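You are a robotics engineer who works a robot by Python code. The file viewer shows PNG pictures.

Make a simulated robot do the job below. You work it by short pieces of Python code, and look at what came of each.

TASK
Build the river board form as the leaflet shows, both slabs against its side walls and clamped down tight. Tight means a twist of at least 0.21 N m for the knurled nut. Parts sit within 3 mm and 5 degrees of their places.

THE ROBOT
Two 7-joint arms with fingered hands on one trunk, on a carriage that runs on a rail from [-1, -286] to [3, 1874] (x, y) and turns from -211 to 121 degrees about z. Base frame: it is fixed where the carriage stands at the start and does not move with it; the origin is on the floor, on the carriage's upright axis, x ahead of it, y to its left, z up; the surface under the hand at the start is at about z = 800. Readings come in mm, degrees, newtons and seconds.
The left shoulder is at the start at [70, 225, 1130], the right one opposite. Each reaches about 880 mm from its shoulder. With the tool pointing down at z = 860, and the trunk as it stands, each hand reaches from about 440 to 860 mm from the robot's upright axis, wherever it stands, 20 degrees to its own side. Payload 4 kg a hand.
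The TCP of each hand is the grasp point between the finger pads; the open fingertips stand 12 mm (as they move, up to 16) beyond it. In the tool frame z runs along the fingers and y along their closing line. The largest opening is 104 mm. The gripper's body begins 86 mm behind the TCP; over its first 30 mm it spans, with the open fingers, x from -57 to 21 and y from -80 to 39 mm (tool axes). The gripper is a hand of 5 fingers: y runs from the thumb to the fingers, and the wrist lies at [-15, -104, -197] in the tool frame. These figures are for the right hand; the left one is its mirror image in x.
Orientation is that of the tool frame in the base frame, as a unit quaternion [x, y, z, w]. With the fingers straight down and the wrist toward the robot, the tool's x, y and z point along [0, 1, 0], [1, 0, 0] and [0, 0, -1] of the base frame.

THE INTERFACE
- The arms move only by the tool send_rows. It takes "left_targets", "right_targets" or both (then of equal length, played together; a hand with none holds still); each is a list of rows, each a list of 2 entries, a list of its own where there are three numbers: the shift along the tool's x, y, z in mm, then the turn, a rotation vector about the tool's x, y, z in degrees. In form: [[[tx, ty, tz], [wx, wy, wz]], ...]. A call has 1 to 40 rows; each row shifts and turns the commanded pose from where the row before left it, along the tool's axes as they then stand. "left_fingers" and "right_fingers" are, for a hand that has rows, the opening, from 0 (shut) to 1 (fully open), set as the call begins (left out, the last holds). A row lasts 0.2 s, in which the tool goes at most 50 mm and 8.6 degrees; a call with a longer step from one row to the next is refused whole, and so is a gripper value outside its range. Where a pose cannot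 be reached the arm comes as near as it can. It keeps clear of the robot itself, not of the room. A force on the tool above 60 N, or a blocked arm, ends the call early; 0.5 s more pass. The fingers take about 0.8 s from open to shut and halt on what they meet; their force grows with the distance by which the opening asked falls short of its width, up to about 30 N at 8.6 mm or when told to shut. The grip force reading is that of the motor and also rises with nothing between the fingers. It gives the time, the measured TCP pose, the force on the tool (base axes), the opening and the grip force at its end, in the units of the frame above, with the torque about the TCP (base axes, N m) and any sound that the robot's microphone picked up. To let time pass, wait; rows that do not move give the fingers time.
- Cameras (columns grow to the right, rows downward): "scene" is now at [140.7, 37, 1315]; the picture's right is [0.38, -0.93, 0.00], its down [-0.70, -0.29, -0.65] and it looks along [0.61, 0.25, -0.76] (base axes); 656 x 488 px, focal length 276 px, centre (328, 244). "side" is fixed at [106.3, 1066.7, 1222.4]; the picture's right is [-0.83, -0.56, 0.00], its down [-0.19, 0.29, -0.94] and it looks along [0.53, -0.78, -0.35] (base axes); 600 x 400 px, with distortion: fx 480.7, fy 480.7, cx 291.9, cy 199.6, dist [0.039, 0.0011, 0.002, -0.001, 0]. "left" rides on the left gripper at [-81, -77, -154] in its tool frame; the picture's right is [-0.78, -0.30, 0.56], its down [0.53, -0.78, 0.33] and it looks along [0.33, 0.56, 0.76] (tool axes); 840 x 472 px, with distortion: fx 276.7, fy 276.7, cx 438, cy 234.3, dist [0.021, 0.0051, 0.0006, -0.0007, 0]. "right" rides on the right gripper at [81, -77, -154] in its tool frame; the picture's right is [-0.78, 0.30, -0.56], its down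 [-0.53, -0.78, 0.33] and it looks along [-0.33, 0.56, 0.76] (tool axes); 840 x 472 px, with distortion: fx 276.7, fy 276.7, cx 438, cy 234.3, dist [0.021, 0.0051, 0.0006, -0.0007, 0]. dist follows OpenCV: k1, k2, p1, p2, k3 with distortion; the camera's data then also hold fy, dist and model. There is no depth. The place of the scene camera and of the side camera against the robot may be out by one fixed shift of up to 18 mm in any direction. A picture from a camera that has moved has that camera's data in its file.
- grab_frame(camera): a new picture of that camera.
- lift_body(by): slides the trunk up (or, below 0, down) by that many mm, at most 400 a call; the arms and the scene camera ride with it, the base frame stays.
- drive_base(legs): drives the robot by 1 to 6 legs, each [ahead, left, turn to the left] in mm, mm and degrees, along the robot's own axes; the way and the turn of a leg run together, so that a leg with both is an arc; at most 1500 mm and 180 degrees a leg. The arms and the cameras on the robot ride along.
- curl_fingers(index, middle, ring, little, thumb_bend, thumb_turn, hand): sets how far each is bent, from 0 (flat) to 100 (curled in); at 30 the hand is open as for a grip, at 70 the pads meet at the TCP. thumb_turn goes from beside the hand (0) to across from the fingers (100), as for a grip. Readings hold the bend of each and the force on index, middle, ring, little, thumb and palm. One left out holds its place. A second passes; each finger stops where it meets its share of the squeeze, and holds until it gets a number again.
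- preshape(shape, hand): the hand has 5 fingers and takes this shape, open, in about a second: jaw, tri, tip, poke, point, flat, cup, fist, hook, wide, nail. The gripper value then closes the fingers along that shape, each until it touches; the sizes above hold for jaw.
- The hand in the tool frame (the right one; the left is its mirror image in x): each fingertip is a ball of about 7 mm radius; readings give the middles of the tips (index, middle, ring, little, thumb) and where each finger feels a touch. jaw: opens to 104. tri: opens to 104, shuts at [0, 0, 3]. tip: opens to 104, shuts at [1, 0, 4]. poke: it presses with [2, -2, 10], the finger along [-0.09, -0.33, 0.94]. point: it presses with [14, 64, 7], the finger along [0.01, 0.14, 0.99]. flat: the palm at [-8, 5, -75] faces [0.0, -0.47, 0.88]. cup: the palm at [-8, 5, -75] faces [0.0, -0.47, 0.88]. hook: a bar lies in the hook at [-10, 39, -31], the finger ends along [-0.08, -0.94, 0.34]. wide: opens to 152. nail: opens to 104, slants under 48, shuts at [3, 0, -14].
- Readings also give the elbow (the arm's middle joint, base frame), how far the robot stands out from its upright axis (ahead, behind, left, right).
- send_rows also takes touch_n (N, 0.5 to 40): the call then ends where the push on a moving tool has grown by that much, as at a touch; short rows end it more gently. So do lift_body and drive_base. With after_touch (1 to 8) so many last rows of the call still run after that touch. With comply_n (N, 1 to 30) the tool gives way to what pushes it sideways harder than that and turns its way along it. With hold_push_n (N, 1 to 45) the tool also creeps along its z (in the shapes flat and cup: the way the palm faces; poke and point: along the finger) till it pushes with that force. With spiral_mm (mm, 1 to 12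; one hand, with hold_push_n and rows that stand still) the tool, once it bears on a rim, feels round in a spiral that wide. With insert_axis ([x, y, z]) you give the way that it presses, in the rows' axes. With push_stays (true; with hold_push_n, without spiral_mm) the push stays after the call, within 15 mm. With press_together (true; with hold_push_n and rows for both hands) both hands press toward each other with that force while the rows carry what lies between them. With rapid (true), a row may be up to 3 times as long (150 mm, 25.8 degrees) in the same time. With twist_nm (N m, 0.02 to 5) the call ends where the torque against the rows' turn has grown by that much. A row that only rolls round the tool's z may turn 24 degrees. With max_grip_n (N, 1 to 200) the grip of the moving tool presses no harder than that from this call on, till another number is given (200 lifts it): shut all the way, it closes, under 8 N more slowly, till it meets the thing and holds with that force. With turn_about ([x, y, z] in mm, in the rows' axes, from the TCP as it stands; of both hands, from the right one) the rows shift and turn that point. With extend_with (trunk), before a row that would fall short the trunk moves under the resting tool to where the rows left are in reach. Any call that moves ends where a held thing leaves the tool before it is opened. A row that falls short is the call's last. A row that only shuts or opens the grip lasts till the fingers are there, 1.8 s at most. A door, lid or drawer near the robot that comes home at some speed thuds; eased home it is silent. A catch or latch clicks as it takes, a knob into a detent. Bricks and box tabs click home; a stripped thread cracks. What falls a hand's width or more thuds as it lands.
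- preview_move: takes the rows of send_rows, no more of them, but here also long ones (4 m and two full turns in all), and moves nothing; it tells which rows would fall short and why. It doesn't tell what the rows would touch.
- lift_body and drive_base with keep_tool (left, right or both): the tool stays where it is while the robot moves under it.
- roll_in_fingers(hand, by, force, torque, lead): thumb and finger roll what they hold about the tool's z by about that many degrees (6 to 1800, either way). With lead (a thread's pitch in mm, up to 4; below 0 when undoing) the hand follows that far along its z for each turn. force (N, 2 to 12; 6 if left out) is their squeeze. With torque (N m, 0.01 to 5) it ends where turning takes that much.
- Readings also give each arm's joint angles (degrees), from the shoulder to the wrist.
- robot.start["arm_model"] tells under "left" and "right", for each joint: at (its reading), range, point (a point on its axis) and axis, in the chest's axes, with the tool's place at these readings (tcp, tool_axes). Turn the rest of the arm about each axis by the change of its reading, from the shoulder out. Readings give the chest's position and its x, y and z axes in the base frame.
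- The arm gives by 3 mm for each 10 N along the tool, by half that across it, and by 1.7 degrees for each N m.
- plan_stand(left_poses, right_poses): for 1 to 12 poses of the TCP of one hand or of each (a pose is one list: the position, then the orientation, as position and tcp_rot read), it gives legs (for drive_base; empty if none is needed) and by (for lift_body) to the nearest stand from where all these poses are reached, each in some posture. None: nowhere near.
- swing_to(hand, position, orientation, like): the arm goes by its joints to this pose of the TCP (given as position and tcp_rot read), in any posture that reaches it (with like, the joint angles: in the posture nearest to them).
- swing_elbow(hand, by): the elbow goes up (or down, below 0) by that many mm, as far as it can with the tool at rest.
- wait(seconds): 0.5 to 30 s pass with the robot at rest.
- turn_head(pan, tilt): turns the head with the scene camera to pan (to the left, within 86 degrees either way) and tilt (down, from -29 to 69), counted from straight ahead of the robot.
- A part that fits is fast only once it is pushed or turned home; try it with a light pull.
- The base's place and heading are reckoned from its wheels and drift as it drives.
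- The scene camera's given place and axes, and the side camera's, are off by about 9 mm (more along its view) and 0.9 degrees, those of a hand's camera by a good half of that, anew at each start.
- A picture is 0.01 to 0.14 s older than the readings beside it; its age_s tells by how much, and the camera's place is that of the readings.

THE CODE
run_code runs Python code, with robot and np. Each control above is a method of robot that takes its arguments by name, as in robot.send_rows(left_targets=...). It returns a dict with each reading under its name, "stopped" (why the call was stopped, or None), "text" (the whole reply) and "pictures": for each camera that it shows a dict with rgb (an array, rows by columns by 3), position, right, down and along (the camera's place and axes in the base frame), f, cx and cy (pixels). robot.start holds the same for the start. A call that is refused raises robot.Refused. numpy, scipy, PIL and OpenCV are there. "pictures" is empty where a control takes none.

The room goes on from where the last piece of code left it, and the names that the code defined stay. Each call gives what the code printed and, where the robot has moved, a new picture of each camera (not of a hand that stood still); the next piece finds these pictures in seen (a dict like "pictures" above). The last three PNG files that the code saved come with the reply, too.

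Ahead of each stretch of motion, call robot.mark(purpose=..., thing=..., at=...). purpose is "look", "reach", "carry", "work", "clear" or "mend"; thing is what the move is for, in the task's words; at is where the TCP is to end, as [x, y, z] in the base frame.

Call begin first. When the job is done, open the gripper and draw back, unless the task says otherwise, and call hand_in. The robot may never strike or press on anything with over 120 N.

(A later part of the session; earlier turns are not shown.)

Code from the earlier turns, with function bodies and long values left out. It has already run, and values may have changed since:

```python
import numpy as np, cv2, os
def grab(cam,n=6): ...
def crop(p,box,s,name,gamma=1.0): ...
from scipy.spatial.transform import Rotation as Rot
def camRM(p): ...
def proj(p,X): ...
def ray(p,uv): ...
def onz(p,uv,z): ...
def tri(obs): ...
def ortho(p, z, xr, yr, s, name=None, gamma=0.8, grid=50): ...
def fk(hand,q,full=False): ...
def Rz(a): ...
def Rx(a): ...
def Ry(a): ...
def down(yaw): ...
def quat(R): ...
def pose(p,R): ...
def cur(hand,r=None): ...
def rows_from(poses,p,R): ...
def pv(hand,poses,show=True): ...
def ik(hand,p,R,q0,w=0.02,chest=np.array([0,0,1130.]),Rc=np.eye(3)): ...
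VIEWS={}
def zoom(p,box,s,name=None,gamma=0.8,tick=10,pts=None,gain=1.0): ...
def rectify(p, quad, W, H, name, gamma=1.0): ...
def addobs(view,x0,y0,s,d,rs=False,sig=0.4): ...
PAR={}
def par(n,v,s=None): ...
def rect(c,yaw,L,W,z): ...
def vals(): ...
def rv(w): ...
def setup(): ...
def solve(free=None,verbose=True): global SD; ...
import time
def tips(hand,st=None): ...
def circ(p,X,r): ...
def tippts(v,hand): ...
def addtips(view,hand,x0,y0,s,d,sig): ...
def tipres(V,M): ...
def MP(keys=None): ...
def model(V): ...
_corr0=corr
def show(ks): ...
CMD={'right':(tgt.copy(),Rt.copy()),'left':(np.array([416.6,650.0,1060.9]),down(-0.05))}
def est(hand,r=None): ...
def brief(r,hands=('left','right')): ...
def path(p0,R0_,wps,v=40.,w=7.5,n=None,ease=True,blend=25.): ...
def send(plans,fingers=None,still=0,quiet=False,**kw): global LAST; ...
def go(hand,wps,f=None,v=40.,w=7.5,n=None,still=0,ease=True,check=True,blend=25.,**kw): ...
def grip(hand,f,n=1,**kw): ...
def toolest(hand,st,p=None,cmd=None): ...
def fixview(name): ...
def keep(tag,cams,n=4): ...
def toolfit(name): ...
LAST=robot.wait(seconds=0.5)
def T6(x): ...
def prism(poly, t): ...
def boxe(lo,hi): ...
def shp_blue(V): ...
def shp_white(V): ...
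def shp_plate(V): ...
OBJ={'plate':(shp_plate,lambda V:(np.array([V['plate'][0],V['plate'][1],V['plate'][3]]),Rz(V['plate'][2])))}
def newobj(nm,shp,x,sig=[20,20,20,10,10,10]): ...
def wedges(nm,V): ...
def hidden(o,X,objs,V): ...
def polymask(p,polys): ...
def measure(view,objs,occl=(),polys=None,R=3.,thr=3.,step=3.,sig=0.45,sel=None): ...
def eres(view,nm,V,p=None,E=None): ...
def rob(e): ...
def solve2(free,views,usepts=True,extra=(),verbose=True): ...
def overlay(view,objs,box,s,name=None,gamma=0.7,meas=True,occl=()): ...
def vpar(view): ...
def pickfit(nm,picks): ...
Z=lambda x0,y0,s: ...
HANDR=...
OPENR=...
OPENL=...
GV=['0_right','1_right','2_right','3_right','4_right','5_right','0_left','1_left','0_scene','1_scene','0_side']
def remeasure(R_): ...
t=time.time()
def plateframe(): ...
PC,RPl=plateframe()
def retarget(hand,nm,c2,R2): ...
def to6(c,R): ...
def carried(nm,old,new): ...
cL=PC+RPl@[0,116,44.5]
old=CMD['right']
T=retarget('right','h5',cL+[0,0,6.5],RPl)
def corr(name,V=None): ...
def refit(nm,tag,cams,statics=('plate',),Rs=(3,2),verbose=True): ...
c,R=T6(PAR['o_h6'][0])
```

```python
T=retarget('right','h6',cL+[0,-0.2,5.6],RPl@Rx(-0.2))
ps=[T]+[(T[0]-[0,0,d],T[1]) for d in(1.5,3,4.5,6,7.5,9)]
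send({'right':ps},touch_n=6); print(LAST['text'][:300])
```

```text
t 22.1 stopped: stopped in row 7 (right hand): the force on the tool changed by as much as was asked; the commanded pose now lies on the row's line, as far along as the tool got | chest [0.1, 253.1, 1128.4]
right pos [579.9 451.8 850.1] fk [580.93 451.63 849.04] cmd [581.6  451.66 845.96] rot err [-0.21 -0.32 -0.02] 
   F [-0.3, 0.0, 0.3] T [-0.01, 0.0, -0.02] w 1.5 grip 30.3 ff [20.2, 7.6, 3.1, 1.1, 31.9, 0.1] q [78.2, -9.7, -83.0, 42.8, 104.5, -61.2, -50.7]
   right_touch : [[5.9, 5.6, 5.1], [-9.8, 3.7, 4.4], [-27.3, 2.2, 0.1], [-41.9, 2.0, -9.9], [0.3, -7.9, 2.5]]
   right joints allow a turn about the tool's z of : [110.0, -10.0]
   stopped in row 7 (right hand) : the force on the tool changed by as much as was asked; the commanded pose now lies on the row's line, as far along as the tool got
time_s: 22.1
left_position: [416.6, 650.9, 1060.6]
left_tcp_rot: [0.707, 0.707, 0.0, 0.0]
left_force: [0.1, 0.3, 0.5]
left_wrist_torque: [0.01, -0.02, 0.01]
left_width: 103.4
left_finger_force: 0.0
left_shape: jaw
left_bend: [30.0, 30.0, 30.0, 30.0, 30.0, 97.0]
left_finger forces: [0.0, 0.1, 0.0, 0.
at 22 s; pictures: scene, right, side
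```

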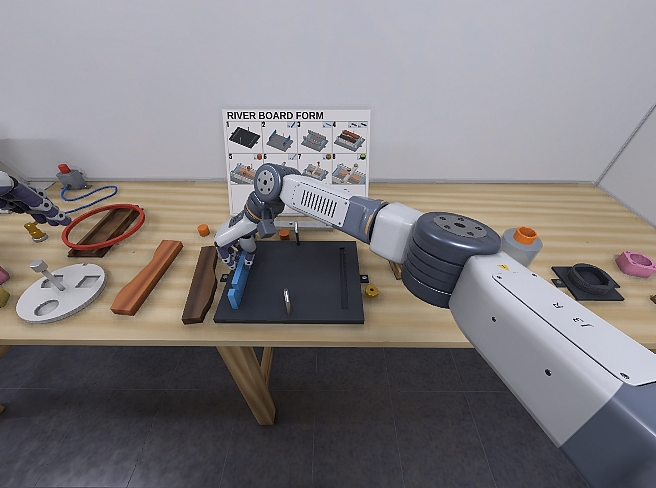

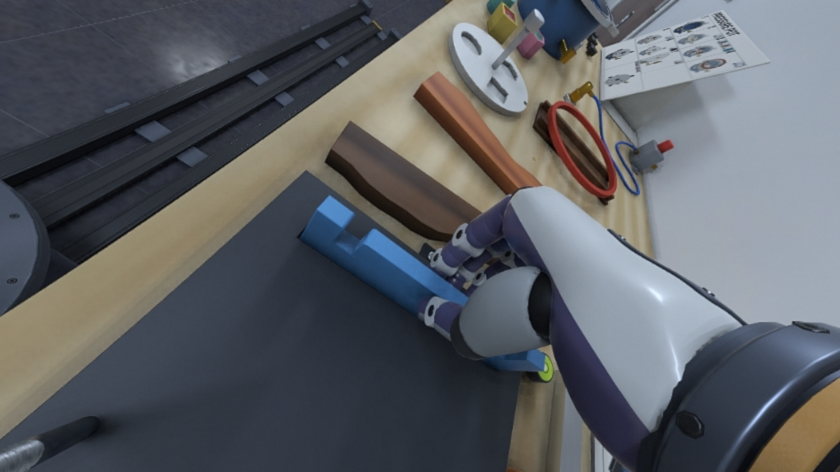

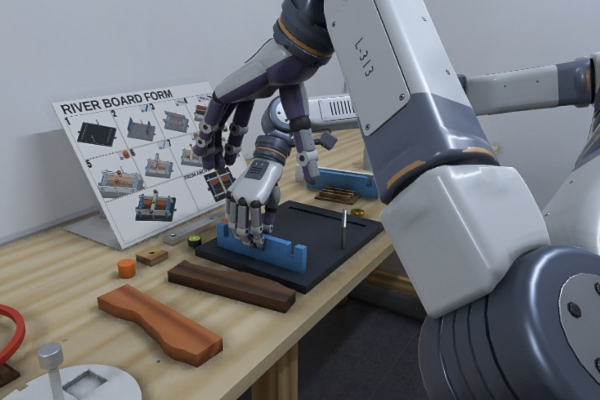

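```python
def syncz(hand,p=None):
    P,R,Ps=toolest(hand,LAST,p); CMD[hand]=(np.r_[CMD[hand][0][:2],P[2]],CMD[hand][1]); return P
keep('7',['right','scene','side'])
for c in('right','scene','side'): VIEWS['7_'+c]['polys']=VIEWS['5_'+c]['polys']
print(syncz('right',VIEWS['7_right']))
newobj('h7',shp_blue,to6(cL,RPl))
refit('h7','7',['right','scene','side'])
overlay('7_right',['h7','plate'],(270,170,570,400),4,'a.png',meas=False);
zoom(VIEWS['7_side'],(190,200,330,295),8,'b.png',0.6);
```

```text
[580.7  451.56 849.88]
7_right/h7 n116 med0.18 | 7_right/plate n152 med0.16 | 7_scene/h7 n22 med0.08 | 7_scene/plate n218 med0.19 | 7_side/h7 n33 med0.25
o_h7 [586.79 449.25 859.52  -0.48  -0.02  -0.22] +- [0.29 0.19 0.28 0.44 0.2  0.12]
v_7_right [ 1.22 -0.68  0.22 -0.02 -0.05 -0.04] +- [0.33 0.25 0.29 0.05 0.05 0.05]
v_7_scene [ 0.13 -0.18  0.18 -0.   -0.02 -0.02] +- [0.36 0.36 0.5  0.03 0.03 0.03]
h7 in plate frame [  0.44 115.87  45.03  -0.48  -0.02  -0.05]
at 22 s; pictures: a.png, b.png
```

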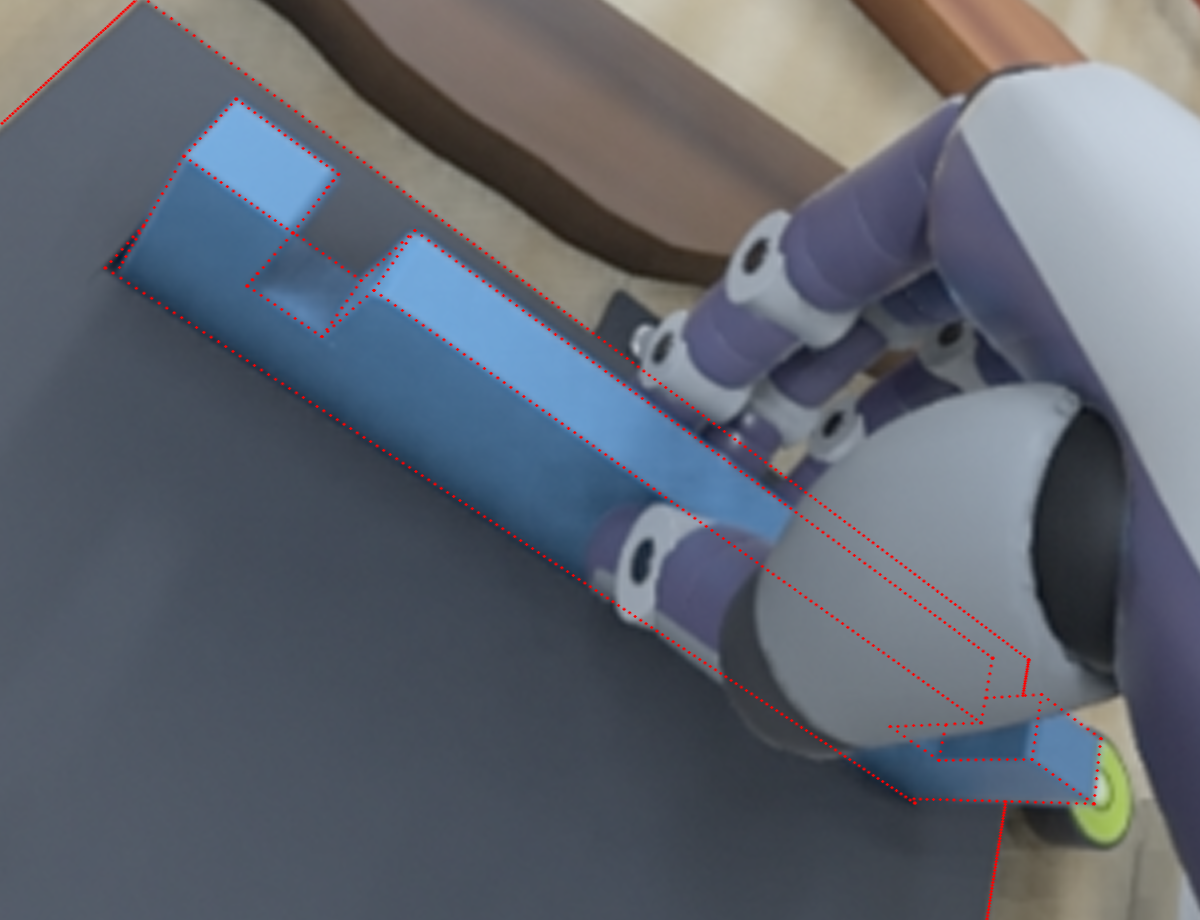

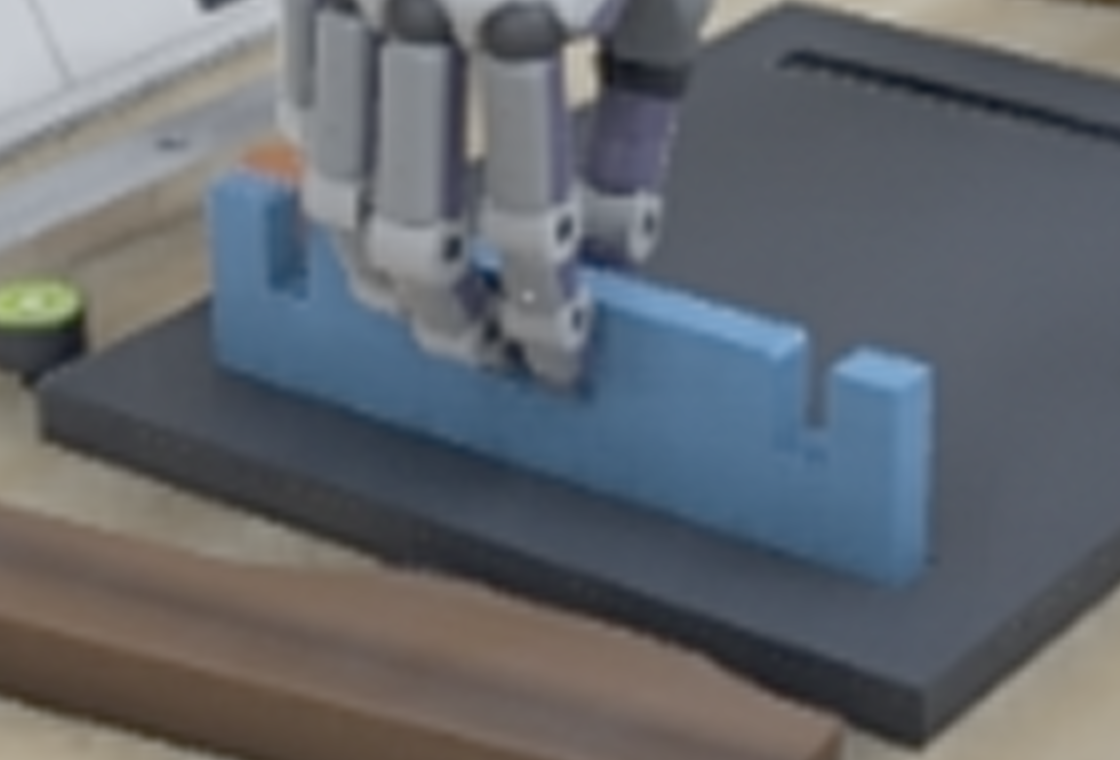

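```python
robot.mark(purpose='clear',thing='end wall',at=[581,451,900.])
grip('right',24/104,n=2,quiet=True)
b=PAR['b2'][0]; Rg=down(90+b[2]+4); G2=np.array([b[0],b[1],b[3]-9.5])+5*Rg[:,0]+1.4*Rg[:,1]
robot.mark(purpose='reach',thing='second end wall',at=G2.tolist())
p0,R_=CMD['right']
ps=[(p0+[0,0,z],R_) for z in(8,24)]
ps+=path(ps[-1][0],R_,[(p0+[0,-8,75],R_),(np.r_[G2[:2],925]+[0,10,0],Rg),(G2+[0,0,26],Rg)],v=45,blend=40)
print(pv('right',ps,False)['text'][:30])
send({'right':ps},{'right':22/104})
go('right',[(G2,Rg)],v=8,touch_n=4)
if LAST['stopped'] is None:
    grip('right',0,n=1); print(LAST['right_fingertips'])
```

```text
every row is in reach
right fi
t 26.8 stopped: None | chest [0.3, 253.2, 1128.4]
right pos [634.7  38.9 871.1] fk [634.13  40.28 870.09] cmd [635.15  39.23 871.22] rot err [ 0.    0.   -0.07] 
   F [0.9, 0.5, 0.3] T [0.0, 0.02, -0.03] w 21.9 grip 0.1 ff [0.1, 0.0, 0.0, 0.0, 0.0, 0.0] q [78.9, 32.7, -77.5, 51.8, 115.6, -86.4, -86.7]
   right joints allow a turn about the tool's z of : [250.0, -40.0]
t 28.3 stopped: None | chest [0.2, 253.1, 1128.4]
right pos [633.8  38.3 844.9] fk [633.87  39.85 844.42] cmd [635.15  39.23 845.22] rot err [-0.1  -0.13 -0.07] 
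   F [0.5, 0.3, 0.0] T [0.0, 0.04, -0.01] w 21.9 grip 0.0 ff [0.0, 0.0, 0.1, 0.1, 0.0, 0.0] q [76.5, 32.0, -77.2, 50.4, 114.7, -85.0, -88.6]
   right joints allow a turn about the tool's z of : [250.0, -30.0]
t 29.5 stopped: None | chest [0.4, 253.1, 1128.4]
right pos [634.1  38.  845. ] fk [634.09  39.46 844.11] cmd [635.15  39.23 845.22] rot err [-0.1  -0.13 -0.07] 
   F [1.5, -1.0, -0.3] T [0.0, -0.04, 0.08] w 5.2 grip 30.0 ff [6.8, 5.0, 2.5, 0.3, 15.3, 0.1] q [76.5, 32.0, -77.2, 50.4, 114.6, -85.0, -88.6]
   left_mean force : [0.05, -0.18, 0.0]
   right_mean force : [-0.09, -0.08, 0.0]
   right_touch : [[6.5, 4.5, 3.7], [-10.5, 4.0, 4.3], [-26.7, 2.0, 0.8], None, [-0.5, -7.4, 3.9]]
   right joints allow a turn about the tool's z of : [250.0, -30.0]
[[5.9, 10.0, 4.1], [-10.3, 7.1, 3.4], [-27.1, 6.6, 0.8], [-42.3, 5.1, -12.9], [1.6, -11.8, 3.1]]
at 30 s; pictures: scene, right, side
```

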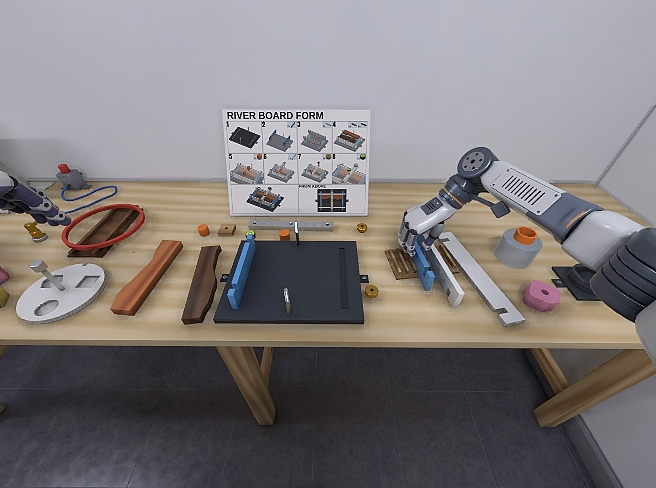

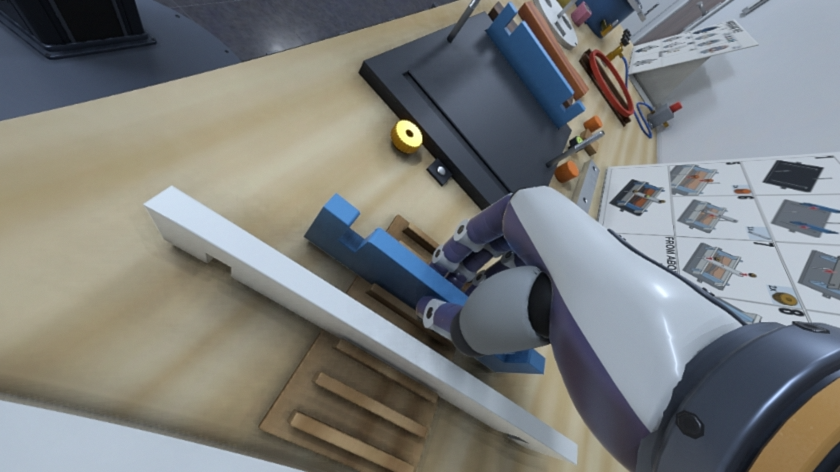

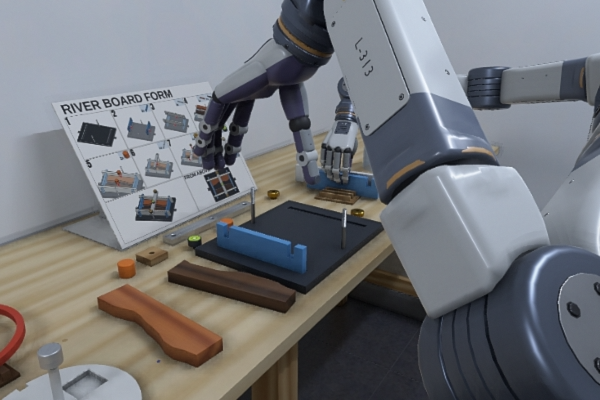

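```python
def sync(hand,p=None,rot=False):
    P,R,Ps=toolest(hand,LAST,p); CMD[hand]=(P,R if rot else CMD[hand][1]); return P
CMD['right']=(CMD['right'][0]+[-1.0,-0.3,-0.4],CMD['right'][1])
cR=PC+RPl@[0,-116,45.0]
newobj('h8',shp_blue,[640.3,39.0,854.7,0,0,8.6])
T=retarget('right','h8',cR+[0,0,4+6],RPl); old=CMD['right']
robot.mark(purpose='carry',thing='second end wall',at=(T[0]-[0,0,10]).tolist())
p0,R_=CMD['right']
ps=[(p0+[0,0,z],R_) for z in(4,13,28)]
ps+=path(ps[-1][0],R_,[(p0+[0,3,58],R_),(T[0]+[0,-8,45],T[1]),T],v=35,blend=30)
print(pv('right',ps,False)['text'][:30])
send({'right':ps})
newobj('h8',shp_blue,carried('h8',old,CMD['right']))
keep('8',['right','scene','side'])
VIEWS['8_right']['polys']=[HANDR]
def handpoly(view,hand,pad=0):
    # outline of hand, camera and forearm as another camera sees them
    p=corr(view); P,R=cur(hand,p['state']); sx=1 if hand=='right' else -1; tp=np.array(p['state'][hand+'_fingertips']); out=[]
    def blob(pts,r):
        q=np.concatenate([circ(p,P+R@np.array(X,float),rr+pad) for X,rr in zip(pts,r)]); out.append(cv2.convexHull(q.astype(np.float32))[:,0])
    for t in tp[:4]: blob([t,[t[0]+2*sx,0.5*t[1]+30,-32+0.6*t[2]],[t[0],20,-85]],[9,12,14])
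    blob([tp[4],[0,tp[4][1]*0.5-28,-35],[0,-40,-95]],[10,14,22])
    blob([[10*sx,20,-90],[-45*sx,15,-100],[-15*sx,-104,-197]],[20,20,55]); blob([[81*sx,-77,-160],[20*sx,-90,-180]],[32,20])
    el=R.T@(np.array(p['state'][hand+'_elbow'])-P); blob([[-15*sx,-104,-197],el],[55,75])
    return out
def automask(tag):
    for c in('scene','side'):
        v=tag+'_'+c
        if v in VIEWS:
            if c=='side': VIEWS[v]['same']='0_side'
            VIEWS[v]['polys']=[q for h in('left','right') for q in handpoly(v,h) if np.abs(q).max()<4000]
automask('8')
OBJ['bl']=(shp_blue,lambda V:T6(V['o_h7']))
refit('h8','8',['right','scene','side'],statics=('plate','h7'),Rs=(4,3,2))
overlay('8_right',['h8','plate','h7'],(250,130,600,400),4,'a.png',meas=False);
```

```text
every row is in reach
right fi
t 32.4 stopped: None | chest [0.3, 253.3, 1128.7]
right pos [578.8 218.4 858.8] fk [578.95 219.99 857.93] cmd [579.58 218.25 859.62] rot err [-0.11 -0.    0.08] 
   F [0.5, 0.3, -0.9] T [0.02, -0.01, 0.0] w 3.1 grip 30.0 ff [18.8, 8.2, 3.6, 0.0, 30.5, 0.0] q [77.2, 27.0, -81.8, 76.1, 107.0, -65.1, -53.0]
   right_touch : [[5.7, 7.5, 3.6], [-10.6, 3.8, 3.4], [-26.6, -1.1, -0.6], None, [0.8, -5.8, 3.7]]
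   right joints allow a turn about the tool's z of : [220.0, -110.0]
8_right/h8 n59 med0.63 | 8_right/plate n400 med0.14 | 8_right/h7 n108 med0.25 | 8_scene/h8 n12 med1.23 | 8_scene/plate n181 med0.16 | 8_scene/h7 n35 med0.08 | 8_side/h8 n30 med0.56
o_h8 [587.62 216.47 868.74   4.47   0.16  -0.17] +- [0.25 0.32 0.48 0.58 0.36 0.22]
v_8_right [ 0.67  0.4   0.36 -0.03 -0.02  0.02] +- [0.22 0.13 0.24 0.04 0.05 0.03]
v_8_scene [ 0.2  -0.22  0.13  0.   -0.02 -0.03] +- [0.37 0.36 0.51 0.03 0.03 0.03]
h8 in plate frame [   1.95 -116.9    54.24    4.47    0.16    0.  ]
at 32 s; pictures: scene, right, side, a.png
```

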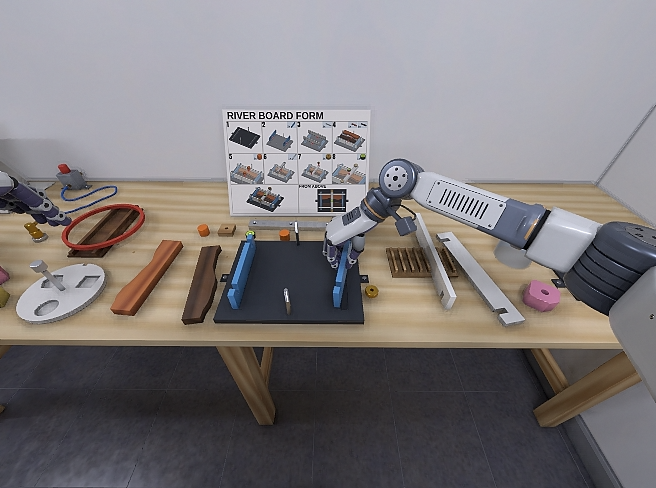

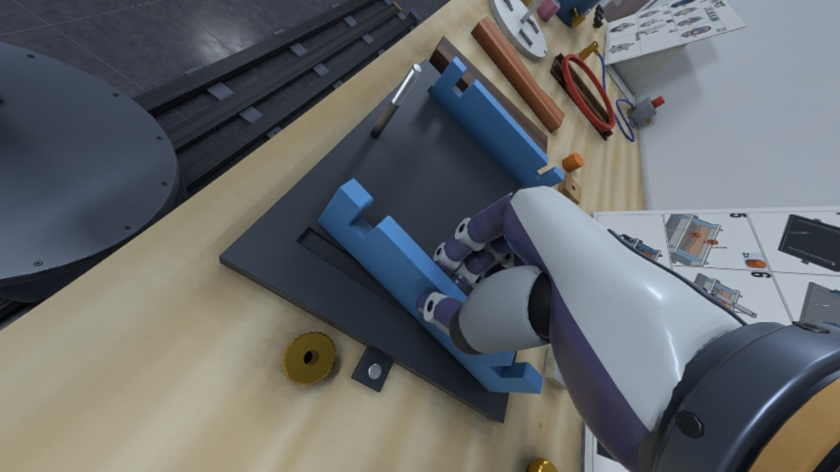

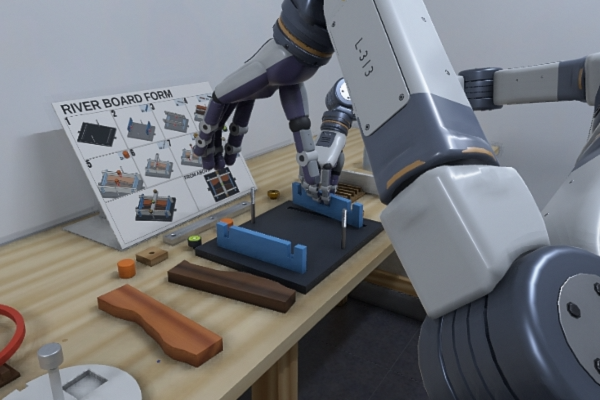

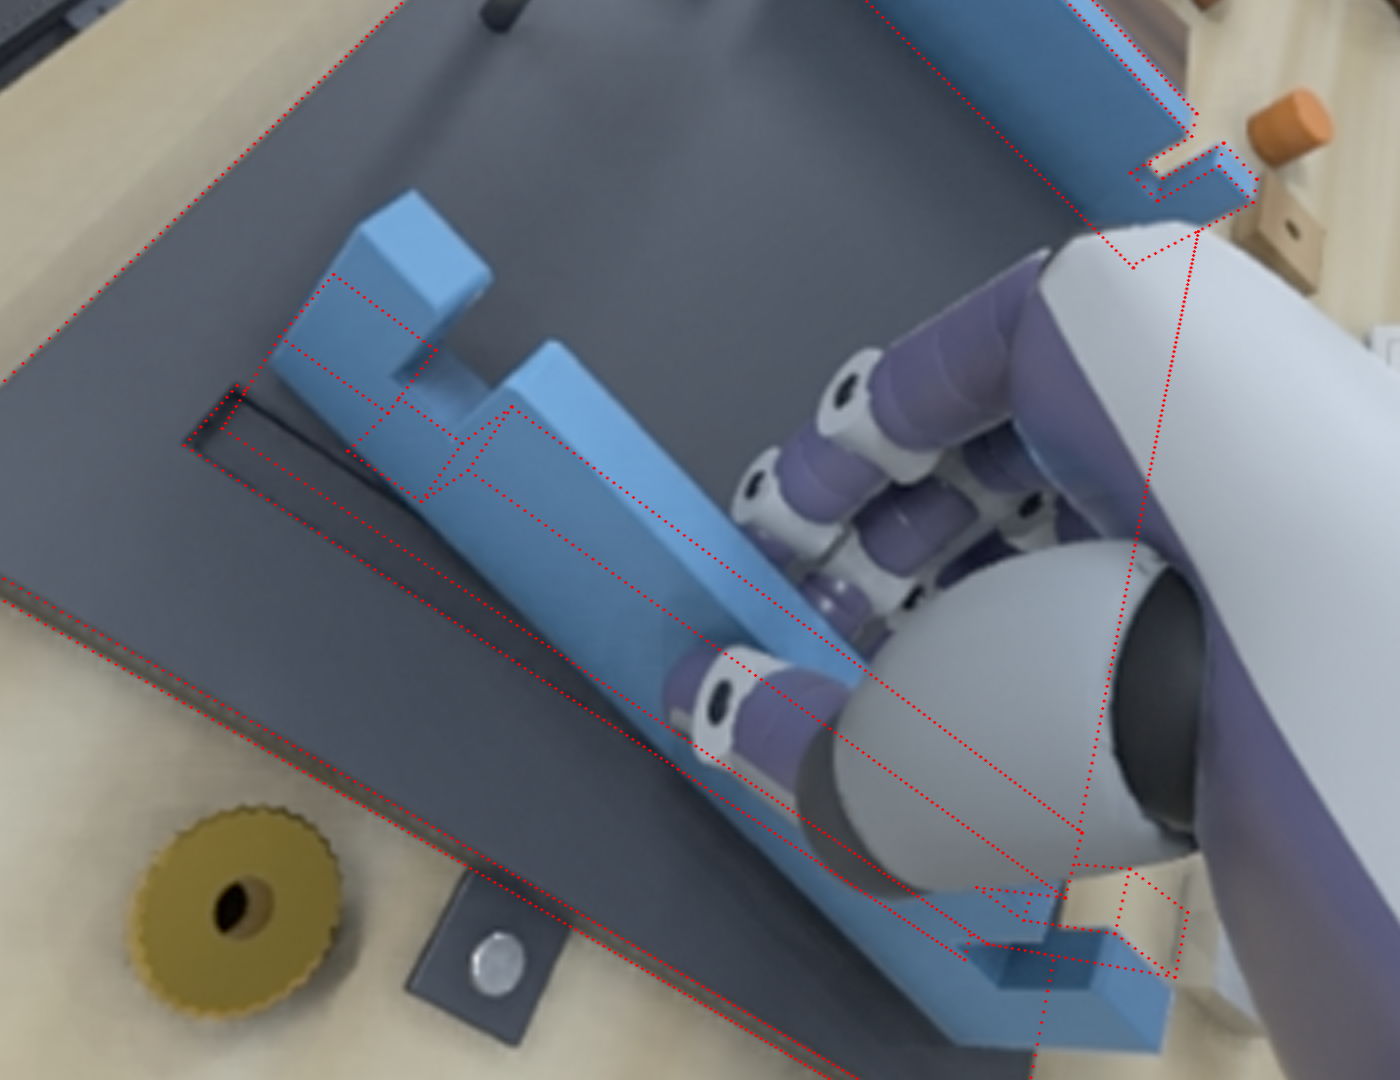

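```python
z=Z(250,130,4); l=94.6
newobj('h8',shp_blue,[586,218,869,0,0,-10])
pickfit('h8',[('8_right',[-l,6,0],z(413,188)),('8_right',[-l,-6,0],z(358,228)),('8_right',[-l,-6,-48.5],z(271,362)),('8_right',[l,-6,0],z(1161,1052)),('8_right',[l,6,0],z(1172,990)),('8_right',[l,-6,-48.5],z(957,1043))])
refit('h8','8',['right','scene','side'],statics=('plate','h7'),Rs=(3,2,2))
overlay('8_right',['h8','plate','h7'],(250,130,600,400),4,'a.png',meas=False);
print(np.array(LAST['right_touch'][0])-LAST['right_touch'][2])
```

```text
h8 [585.03 220.1  868.62  -3.35  -1.48 -11.58] res 0.5
8_right/h8 n201 med0.14 | 8_right/plate n405 med0.14 | 8_right/h7 n108 med0.25 | 8_scene/h8 n12 med0.06 | 8_scene/plate n189 med0.16 | 8_scene/h7 n35 med0.08 | 8_side/h8 n22 med0.17
8_right/h8 n200 med0.14 | 8_right/plate n405 med0.14 | 8_right/h7 n108 med0.25 | 8_scene/h8 n12 med0.07 | 8_scene/plate n189 med0.16 | 8_scene/h7 n35 med0.08 | 8_side/h8 n22 med0.16
o_h8 [585.03 219.66 868.96  -3.71  -1.   -11.37] +- [0.21 0.18 0.27 0.18 0.22 0.12]
v_8_right [ 0.7   0.42  0.4  -0.03 -0.01  0.02] +- [0.22 0.13 0.23 0.04 0.05 0.03]
v_8_scene [ 0.21 -0.2   0.1   0.   -0.02 -0.03] +- [0.36 0.36 0.5  0.03 0.03 0.03]
h8 in plate frame [  -0.65 -113.73   54.47   -3.71   -1.    -11.21]
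[32.3  8.6  4.2]
at 32 s; pictures: a.png
```

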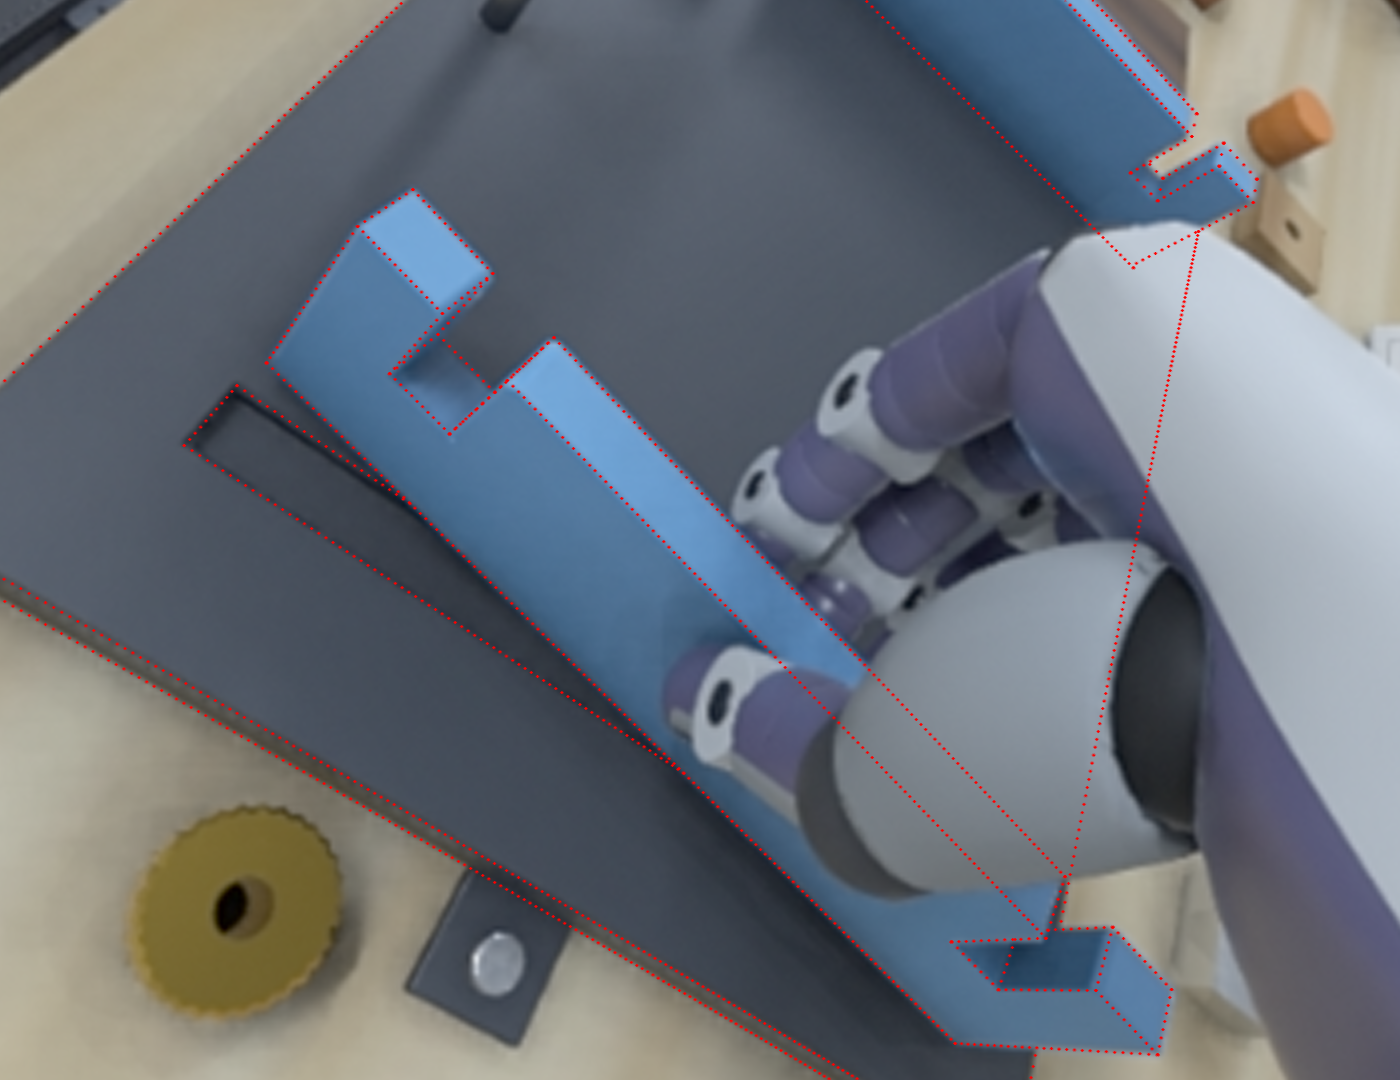

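```python
old=CMD['right']; T=retarget('right','h8',cR+[0,0,4+2],RPl)
go('right',[(T[0]+[0,0,2],T[1]),T],n=4)
newobj('h9',shp_blue,carried('h8',old,CMD['right']))
keep('9',['right','scene','side']); VIEWS['9_right']['polys']=[HANDR]; automask('9')
refit('h9','9',['right','scene','side'],statics=('plate','h7'),Rs=(3,2))
def ends(nm,pts):
    c,R=T6(PAR['o_'+nm][0])
    for X in pts: print(RPl.T@(c+R@np.array(X,float)-PC))
ends('h9',[[-94.6,0,-48.5],[94.6,0,-48.5]])
overlay('9_right',['h9','plate','h7'],(250,130,600,400),4,'a.png',meas=False);
```

```text
t 33.6 stopped: None | chest [0.5, 253.2, 1128.6]
right pos [581.5 216.4 856. ] fk [579.97 216.91 855.2 ] cmd [580.44 215.55 856.1 ] rot err [-0.17  0.21 -0.33] 
   F [-0.3, -0.3, -1.8] T [0.01, 0.02, -0.02] w 3.0 grip 30.5 ff [18.0, 8.8, 3.9, 0.0, 30.8, 0.1] q [75.0, 24.4, -78.2, 68.5, 112.9, -72.9, -68.8]
   right_touch : [[6.0, 8.4, 3.5], [-12.8, 2.8, 3.9], [-27.2, 0.6, 0.0], None, [-0.3, -5.3, 3.2]]
   right joints allow a turn about the tool's z of : [230.0, -100.0]
9_right/h9 n156 med0.12 | 9_right/plate n379 med0.19 | 9_right/h7 n72 med0.27 | 9_scene/h9 n9 med0.16 | 9_scene/plate n185 med0.15 | 9_scene/h7 n35 med0.06 | 9_side/h9 n12 med0.41
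o_h9 [587.74 216.13 866.14   0.58   0.95   2.2 ] +- [0.24 0.22 0.32 0.22 0.25 0.17]
v_9_right [ 0.82 -0.81  0.22 -0.01 -0.06  0.05] +- [0.25 0.12 0.22 0.04 0.05 0.03]
v_9_scene [ 0.22 -0.22  0.1   0.   -0.02 -0.03] +- [0.36 0.36 0.5  0.03 0.03 0.03]
h9 in plate frame [   2.07 -117.25   51.64    0.58    0.95    2.36]
[ -93.26 -120.69    4.73]
[  95.75 -112.89    1.58]
at 34 s; pictures: scene, right, side, a.png
```

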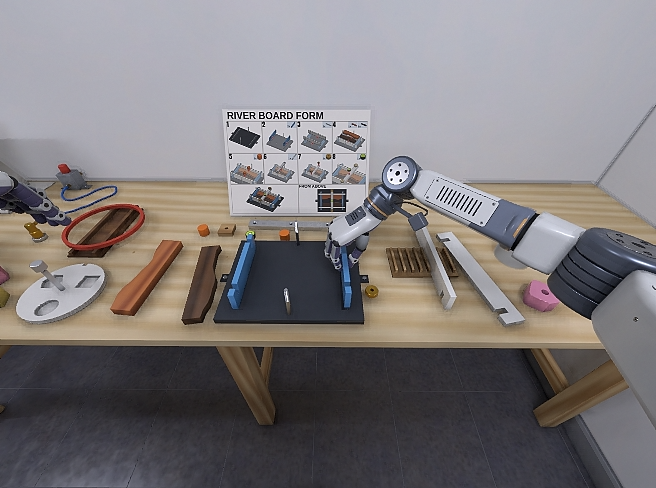

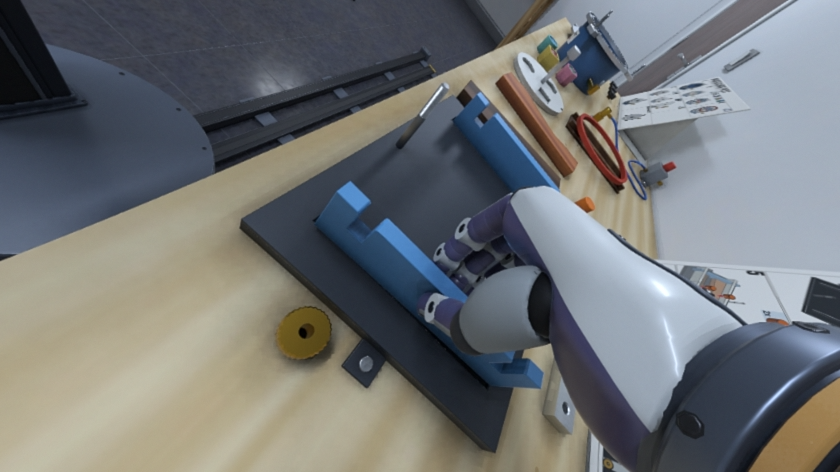

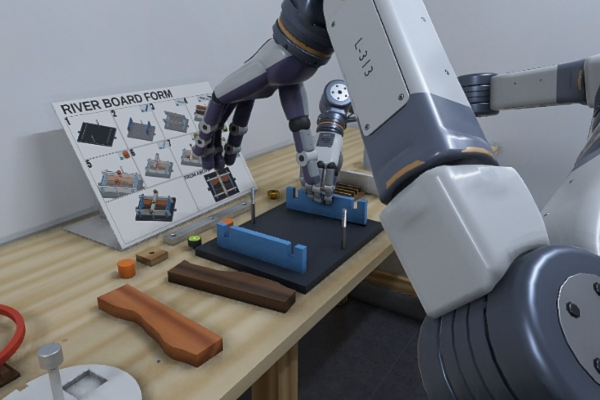

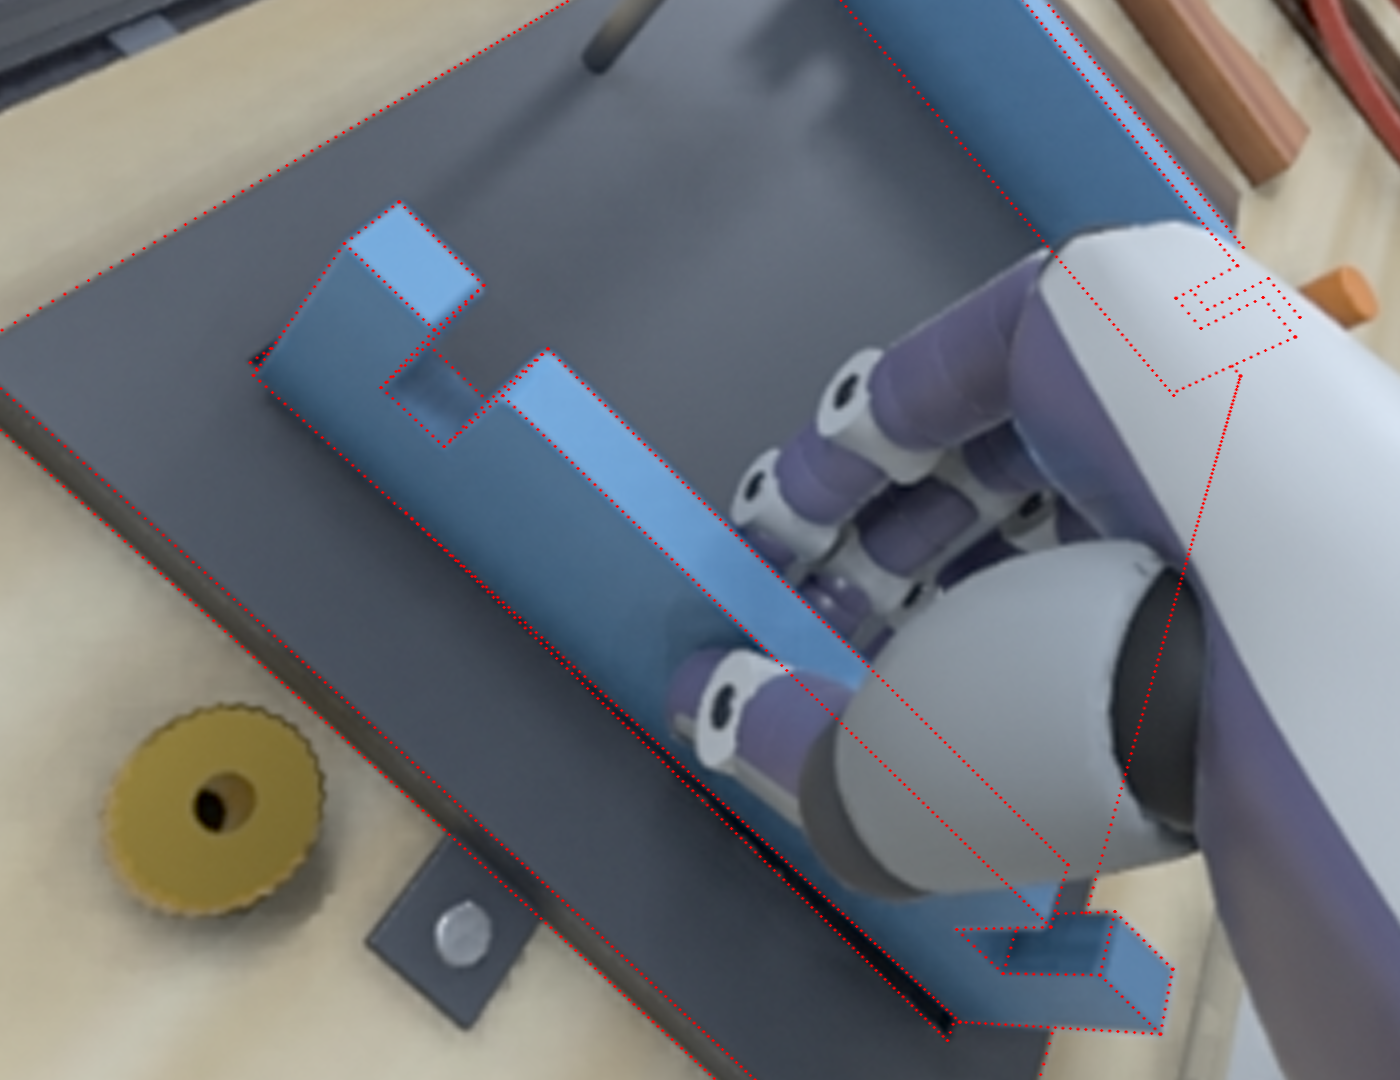

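```python
old=CMD['right']; T=retarget('right','h9',cR+[0,0,4+1.5],RPl)
go('right',[T],n=3)
newobj('h10',shp_blue,carried('h9',old,CMD['right']))
keep('10',['right','scene','side']); VIEWS['10_right']['polys']=[HANDR]; automask('10')
refit('h10','10',['right','scene','side'],statics=('plate','h7'),Rs=(3,2))
ends('h10',[[-94.6,0,-48.5],[94.6,0,-48.5]])
overlay('10_right',['h10','plate','h7'],(280,150,580,400),4,'a.png',meas=False);
```

```text
t 34.5 stopped: None | chest [0.4, 253.3, 1128.6]
right pos [579.4 217.5 854.2] fk [578.68 217.88 854.01] cmd [578.52 217.   854.84] rot err [-0.26 -0.01  0.37] 
   F [0.0, -0.1, -1.4] T [0.01, -0.01, -0.02] w 3.0 grip 30.0 ff [17.4, 8.7, 4.8, 0.0, 31.1, 0.0] q [75.0, 25.5, -78.7, 71.3, 111.1, -70.4, -65.8]
   right_touch : [[5.7, 6.0, 2.3], [-12.3, 3.0, 4.2], [-27.0, -0.2, 0.1], None, [-0.1, -5.6, 3.0]]
   right joints allow a turn about the tool's z of : [220.0, -110.0]
10_right/h10 n163 med0.11 | 10_right/plate n401 med0.20 | 10_right/h7 n76 med0.31 | 10_scene/h10 n8 med0.17 | 10_scene/plate n180 med0.16 | 10_scene/h7 n35 med0.06 | 10_side/h10 n7 med0.27
o_h10 [585.87 217.41 865.41   0.52  -0.05   1.22] +- [0.25 0.27 0.41 0.21 0.31 0.2 ]
v_10_right [ 0.43 -0.52  0.64  0.05 -0.03  0.06] +- [0.24 0.12 0.23 0.04 0.05 0.03]
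v_10_scene [ 0.17 -0.33  0.18 -0.   -0.02 -0.04] +- [0.37 0.36 0.51 0.03 0.03 0.03]
h10 in plate frame [   0.2  -115.97   50.91    0.52   -0.05    1.38]
[ -94.34 -117.81    2.33]
[  94.81 -113.24    2.51]
at 35 s; pictures: scene, side, a.png
```

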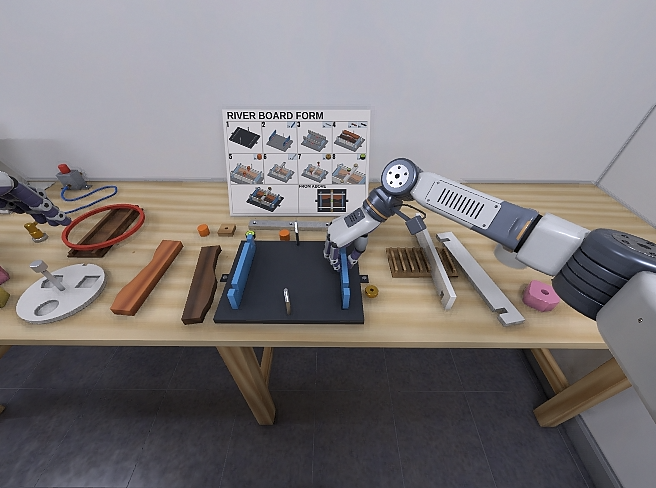

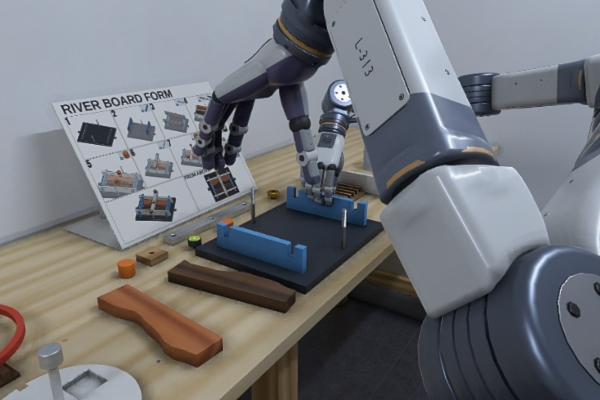

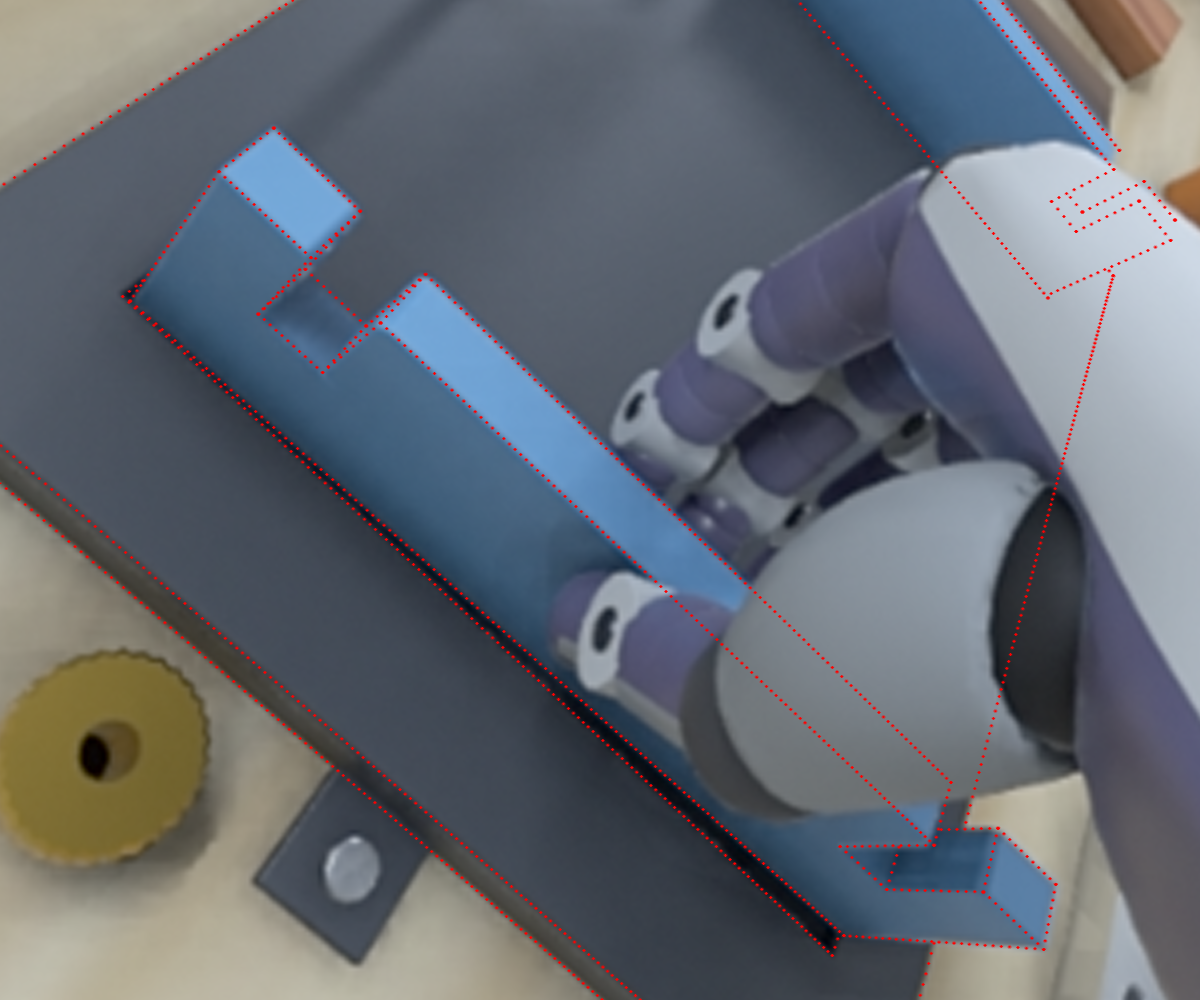

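```python
old=CMD['right']; T=retarget('right','h10',cR+[0,0,4+1.0],RPl@Rz(-0.45))
ps=[T]+[(T[0]-[0,0,d],T[1]) for d in(1.5,3.5,5.5,7.5,9)]
send({'right':ps},touch_n=6)
keep('11',['right','scene','side']); VIEWS['11_right']['polys']=[HANDR]; automask('11')
P=syncz('right',VIEWS['11_right'])
newobj('h11',shp_blue,carried('h10',old,CMD['right']))
refit('h11','11',['right','scene','side'],statics=('plate','h7'),Rs=(3,2))
ends('h11',[[-94.6,0,-48.5],[94.6,0,-48.5]])
overlay('11_right',['h11','plate','h7'],(280,150,580,400),4,'a.png',meas=False);
```

```text
t 36.5 stopped: stopped in row 6 (right hand): the force on the tool changed by as much as was asked; the commanded pose now lies on the row's line, as far along as the tool got | chest [0.1, 253.1, 1128.6]
right pos [579.5 217.2 849.4] fk [578.59 217.9  848.72] cmd [578.3  217.11 844.94] rot err [-0.3  -0.18 -0.11] 
   F [0.9, 0.3, 0.7] T [-0.02, 0.03, -0.18] w 2.5 grip 29.6 ff [21.4, 7.5, 4.8, 0.0, 34.0, 0.0] q [74.5, 25.9, -78.9, 72.3, 109.7, -68.8, -63.4]
   right_touch : [[9.3, 7.4, 4.4], [-12.4, 2.3, 4.6], [-25.5, 0.2, -0.1], None, [0.0, -6.7, 2.1]]
   right joints allow a turn about the tool's z of : [220.0, -110.0]
   stopped in row 6 (right hand) : the force on the tool changed by as much as was asked; the commanded pose now lies on the row's line, as far along as the tool got
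11_right/h11 n120 med0.15 | 11_right/plate n414 med0.23 | 11_right/h7 n86 med0.26 | 11_scene/h11 n9 med0.18 | 11_scene/plate n180 med0.16 | 11_scene/h7 n35 med0.06 | 11_side/h11 n16 med0.28
o_h11 [585.63 217.01 860.    -0.17   0.16   0.21] +- [0.22 0.21 0.32 0.47 0.25 0.17]
v_11_right [ 0.45 -0.1   0.34  0.04 -0.03  0.1 ] +- [0.23 0.11 0.22 0.04 0.05 0.03]
v_11_scene [ 0.16 -0.24  0.13 -0.   -0.02 -0.03] +- [0.37 0.36 0.5  0.03 0.03 0.03]
h11 in plate frame [  -0.04 -116.38   45.51   -0.17    0.16    0.38]
[ -94.77 -117.14   -2.72]
[  94.42 -115.9    -3.26]
at 36 s; pictures: scene, right, side, a.png
```

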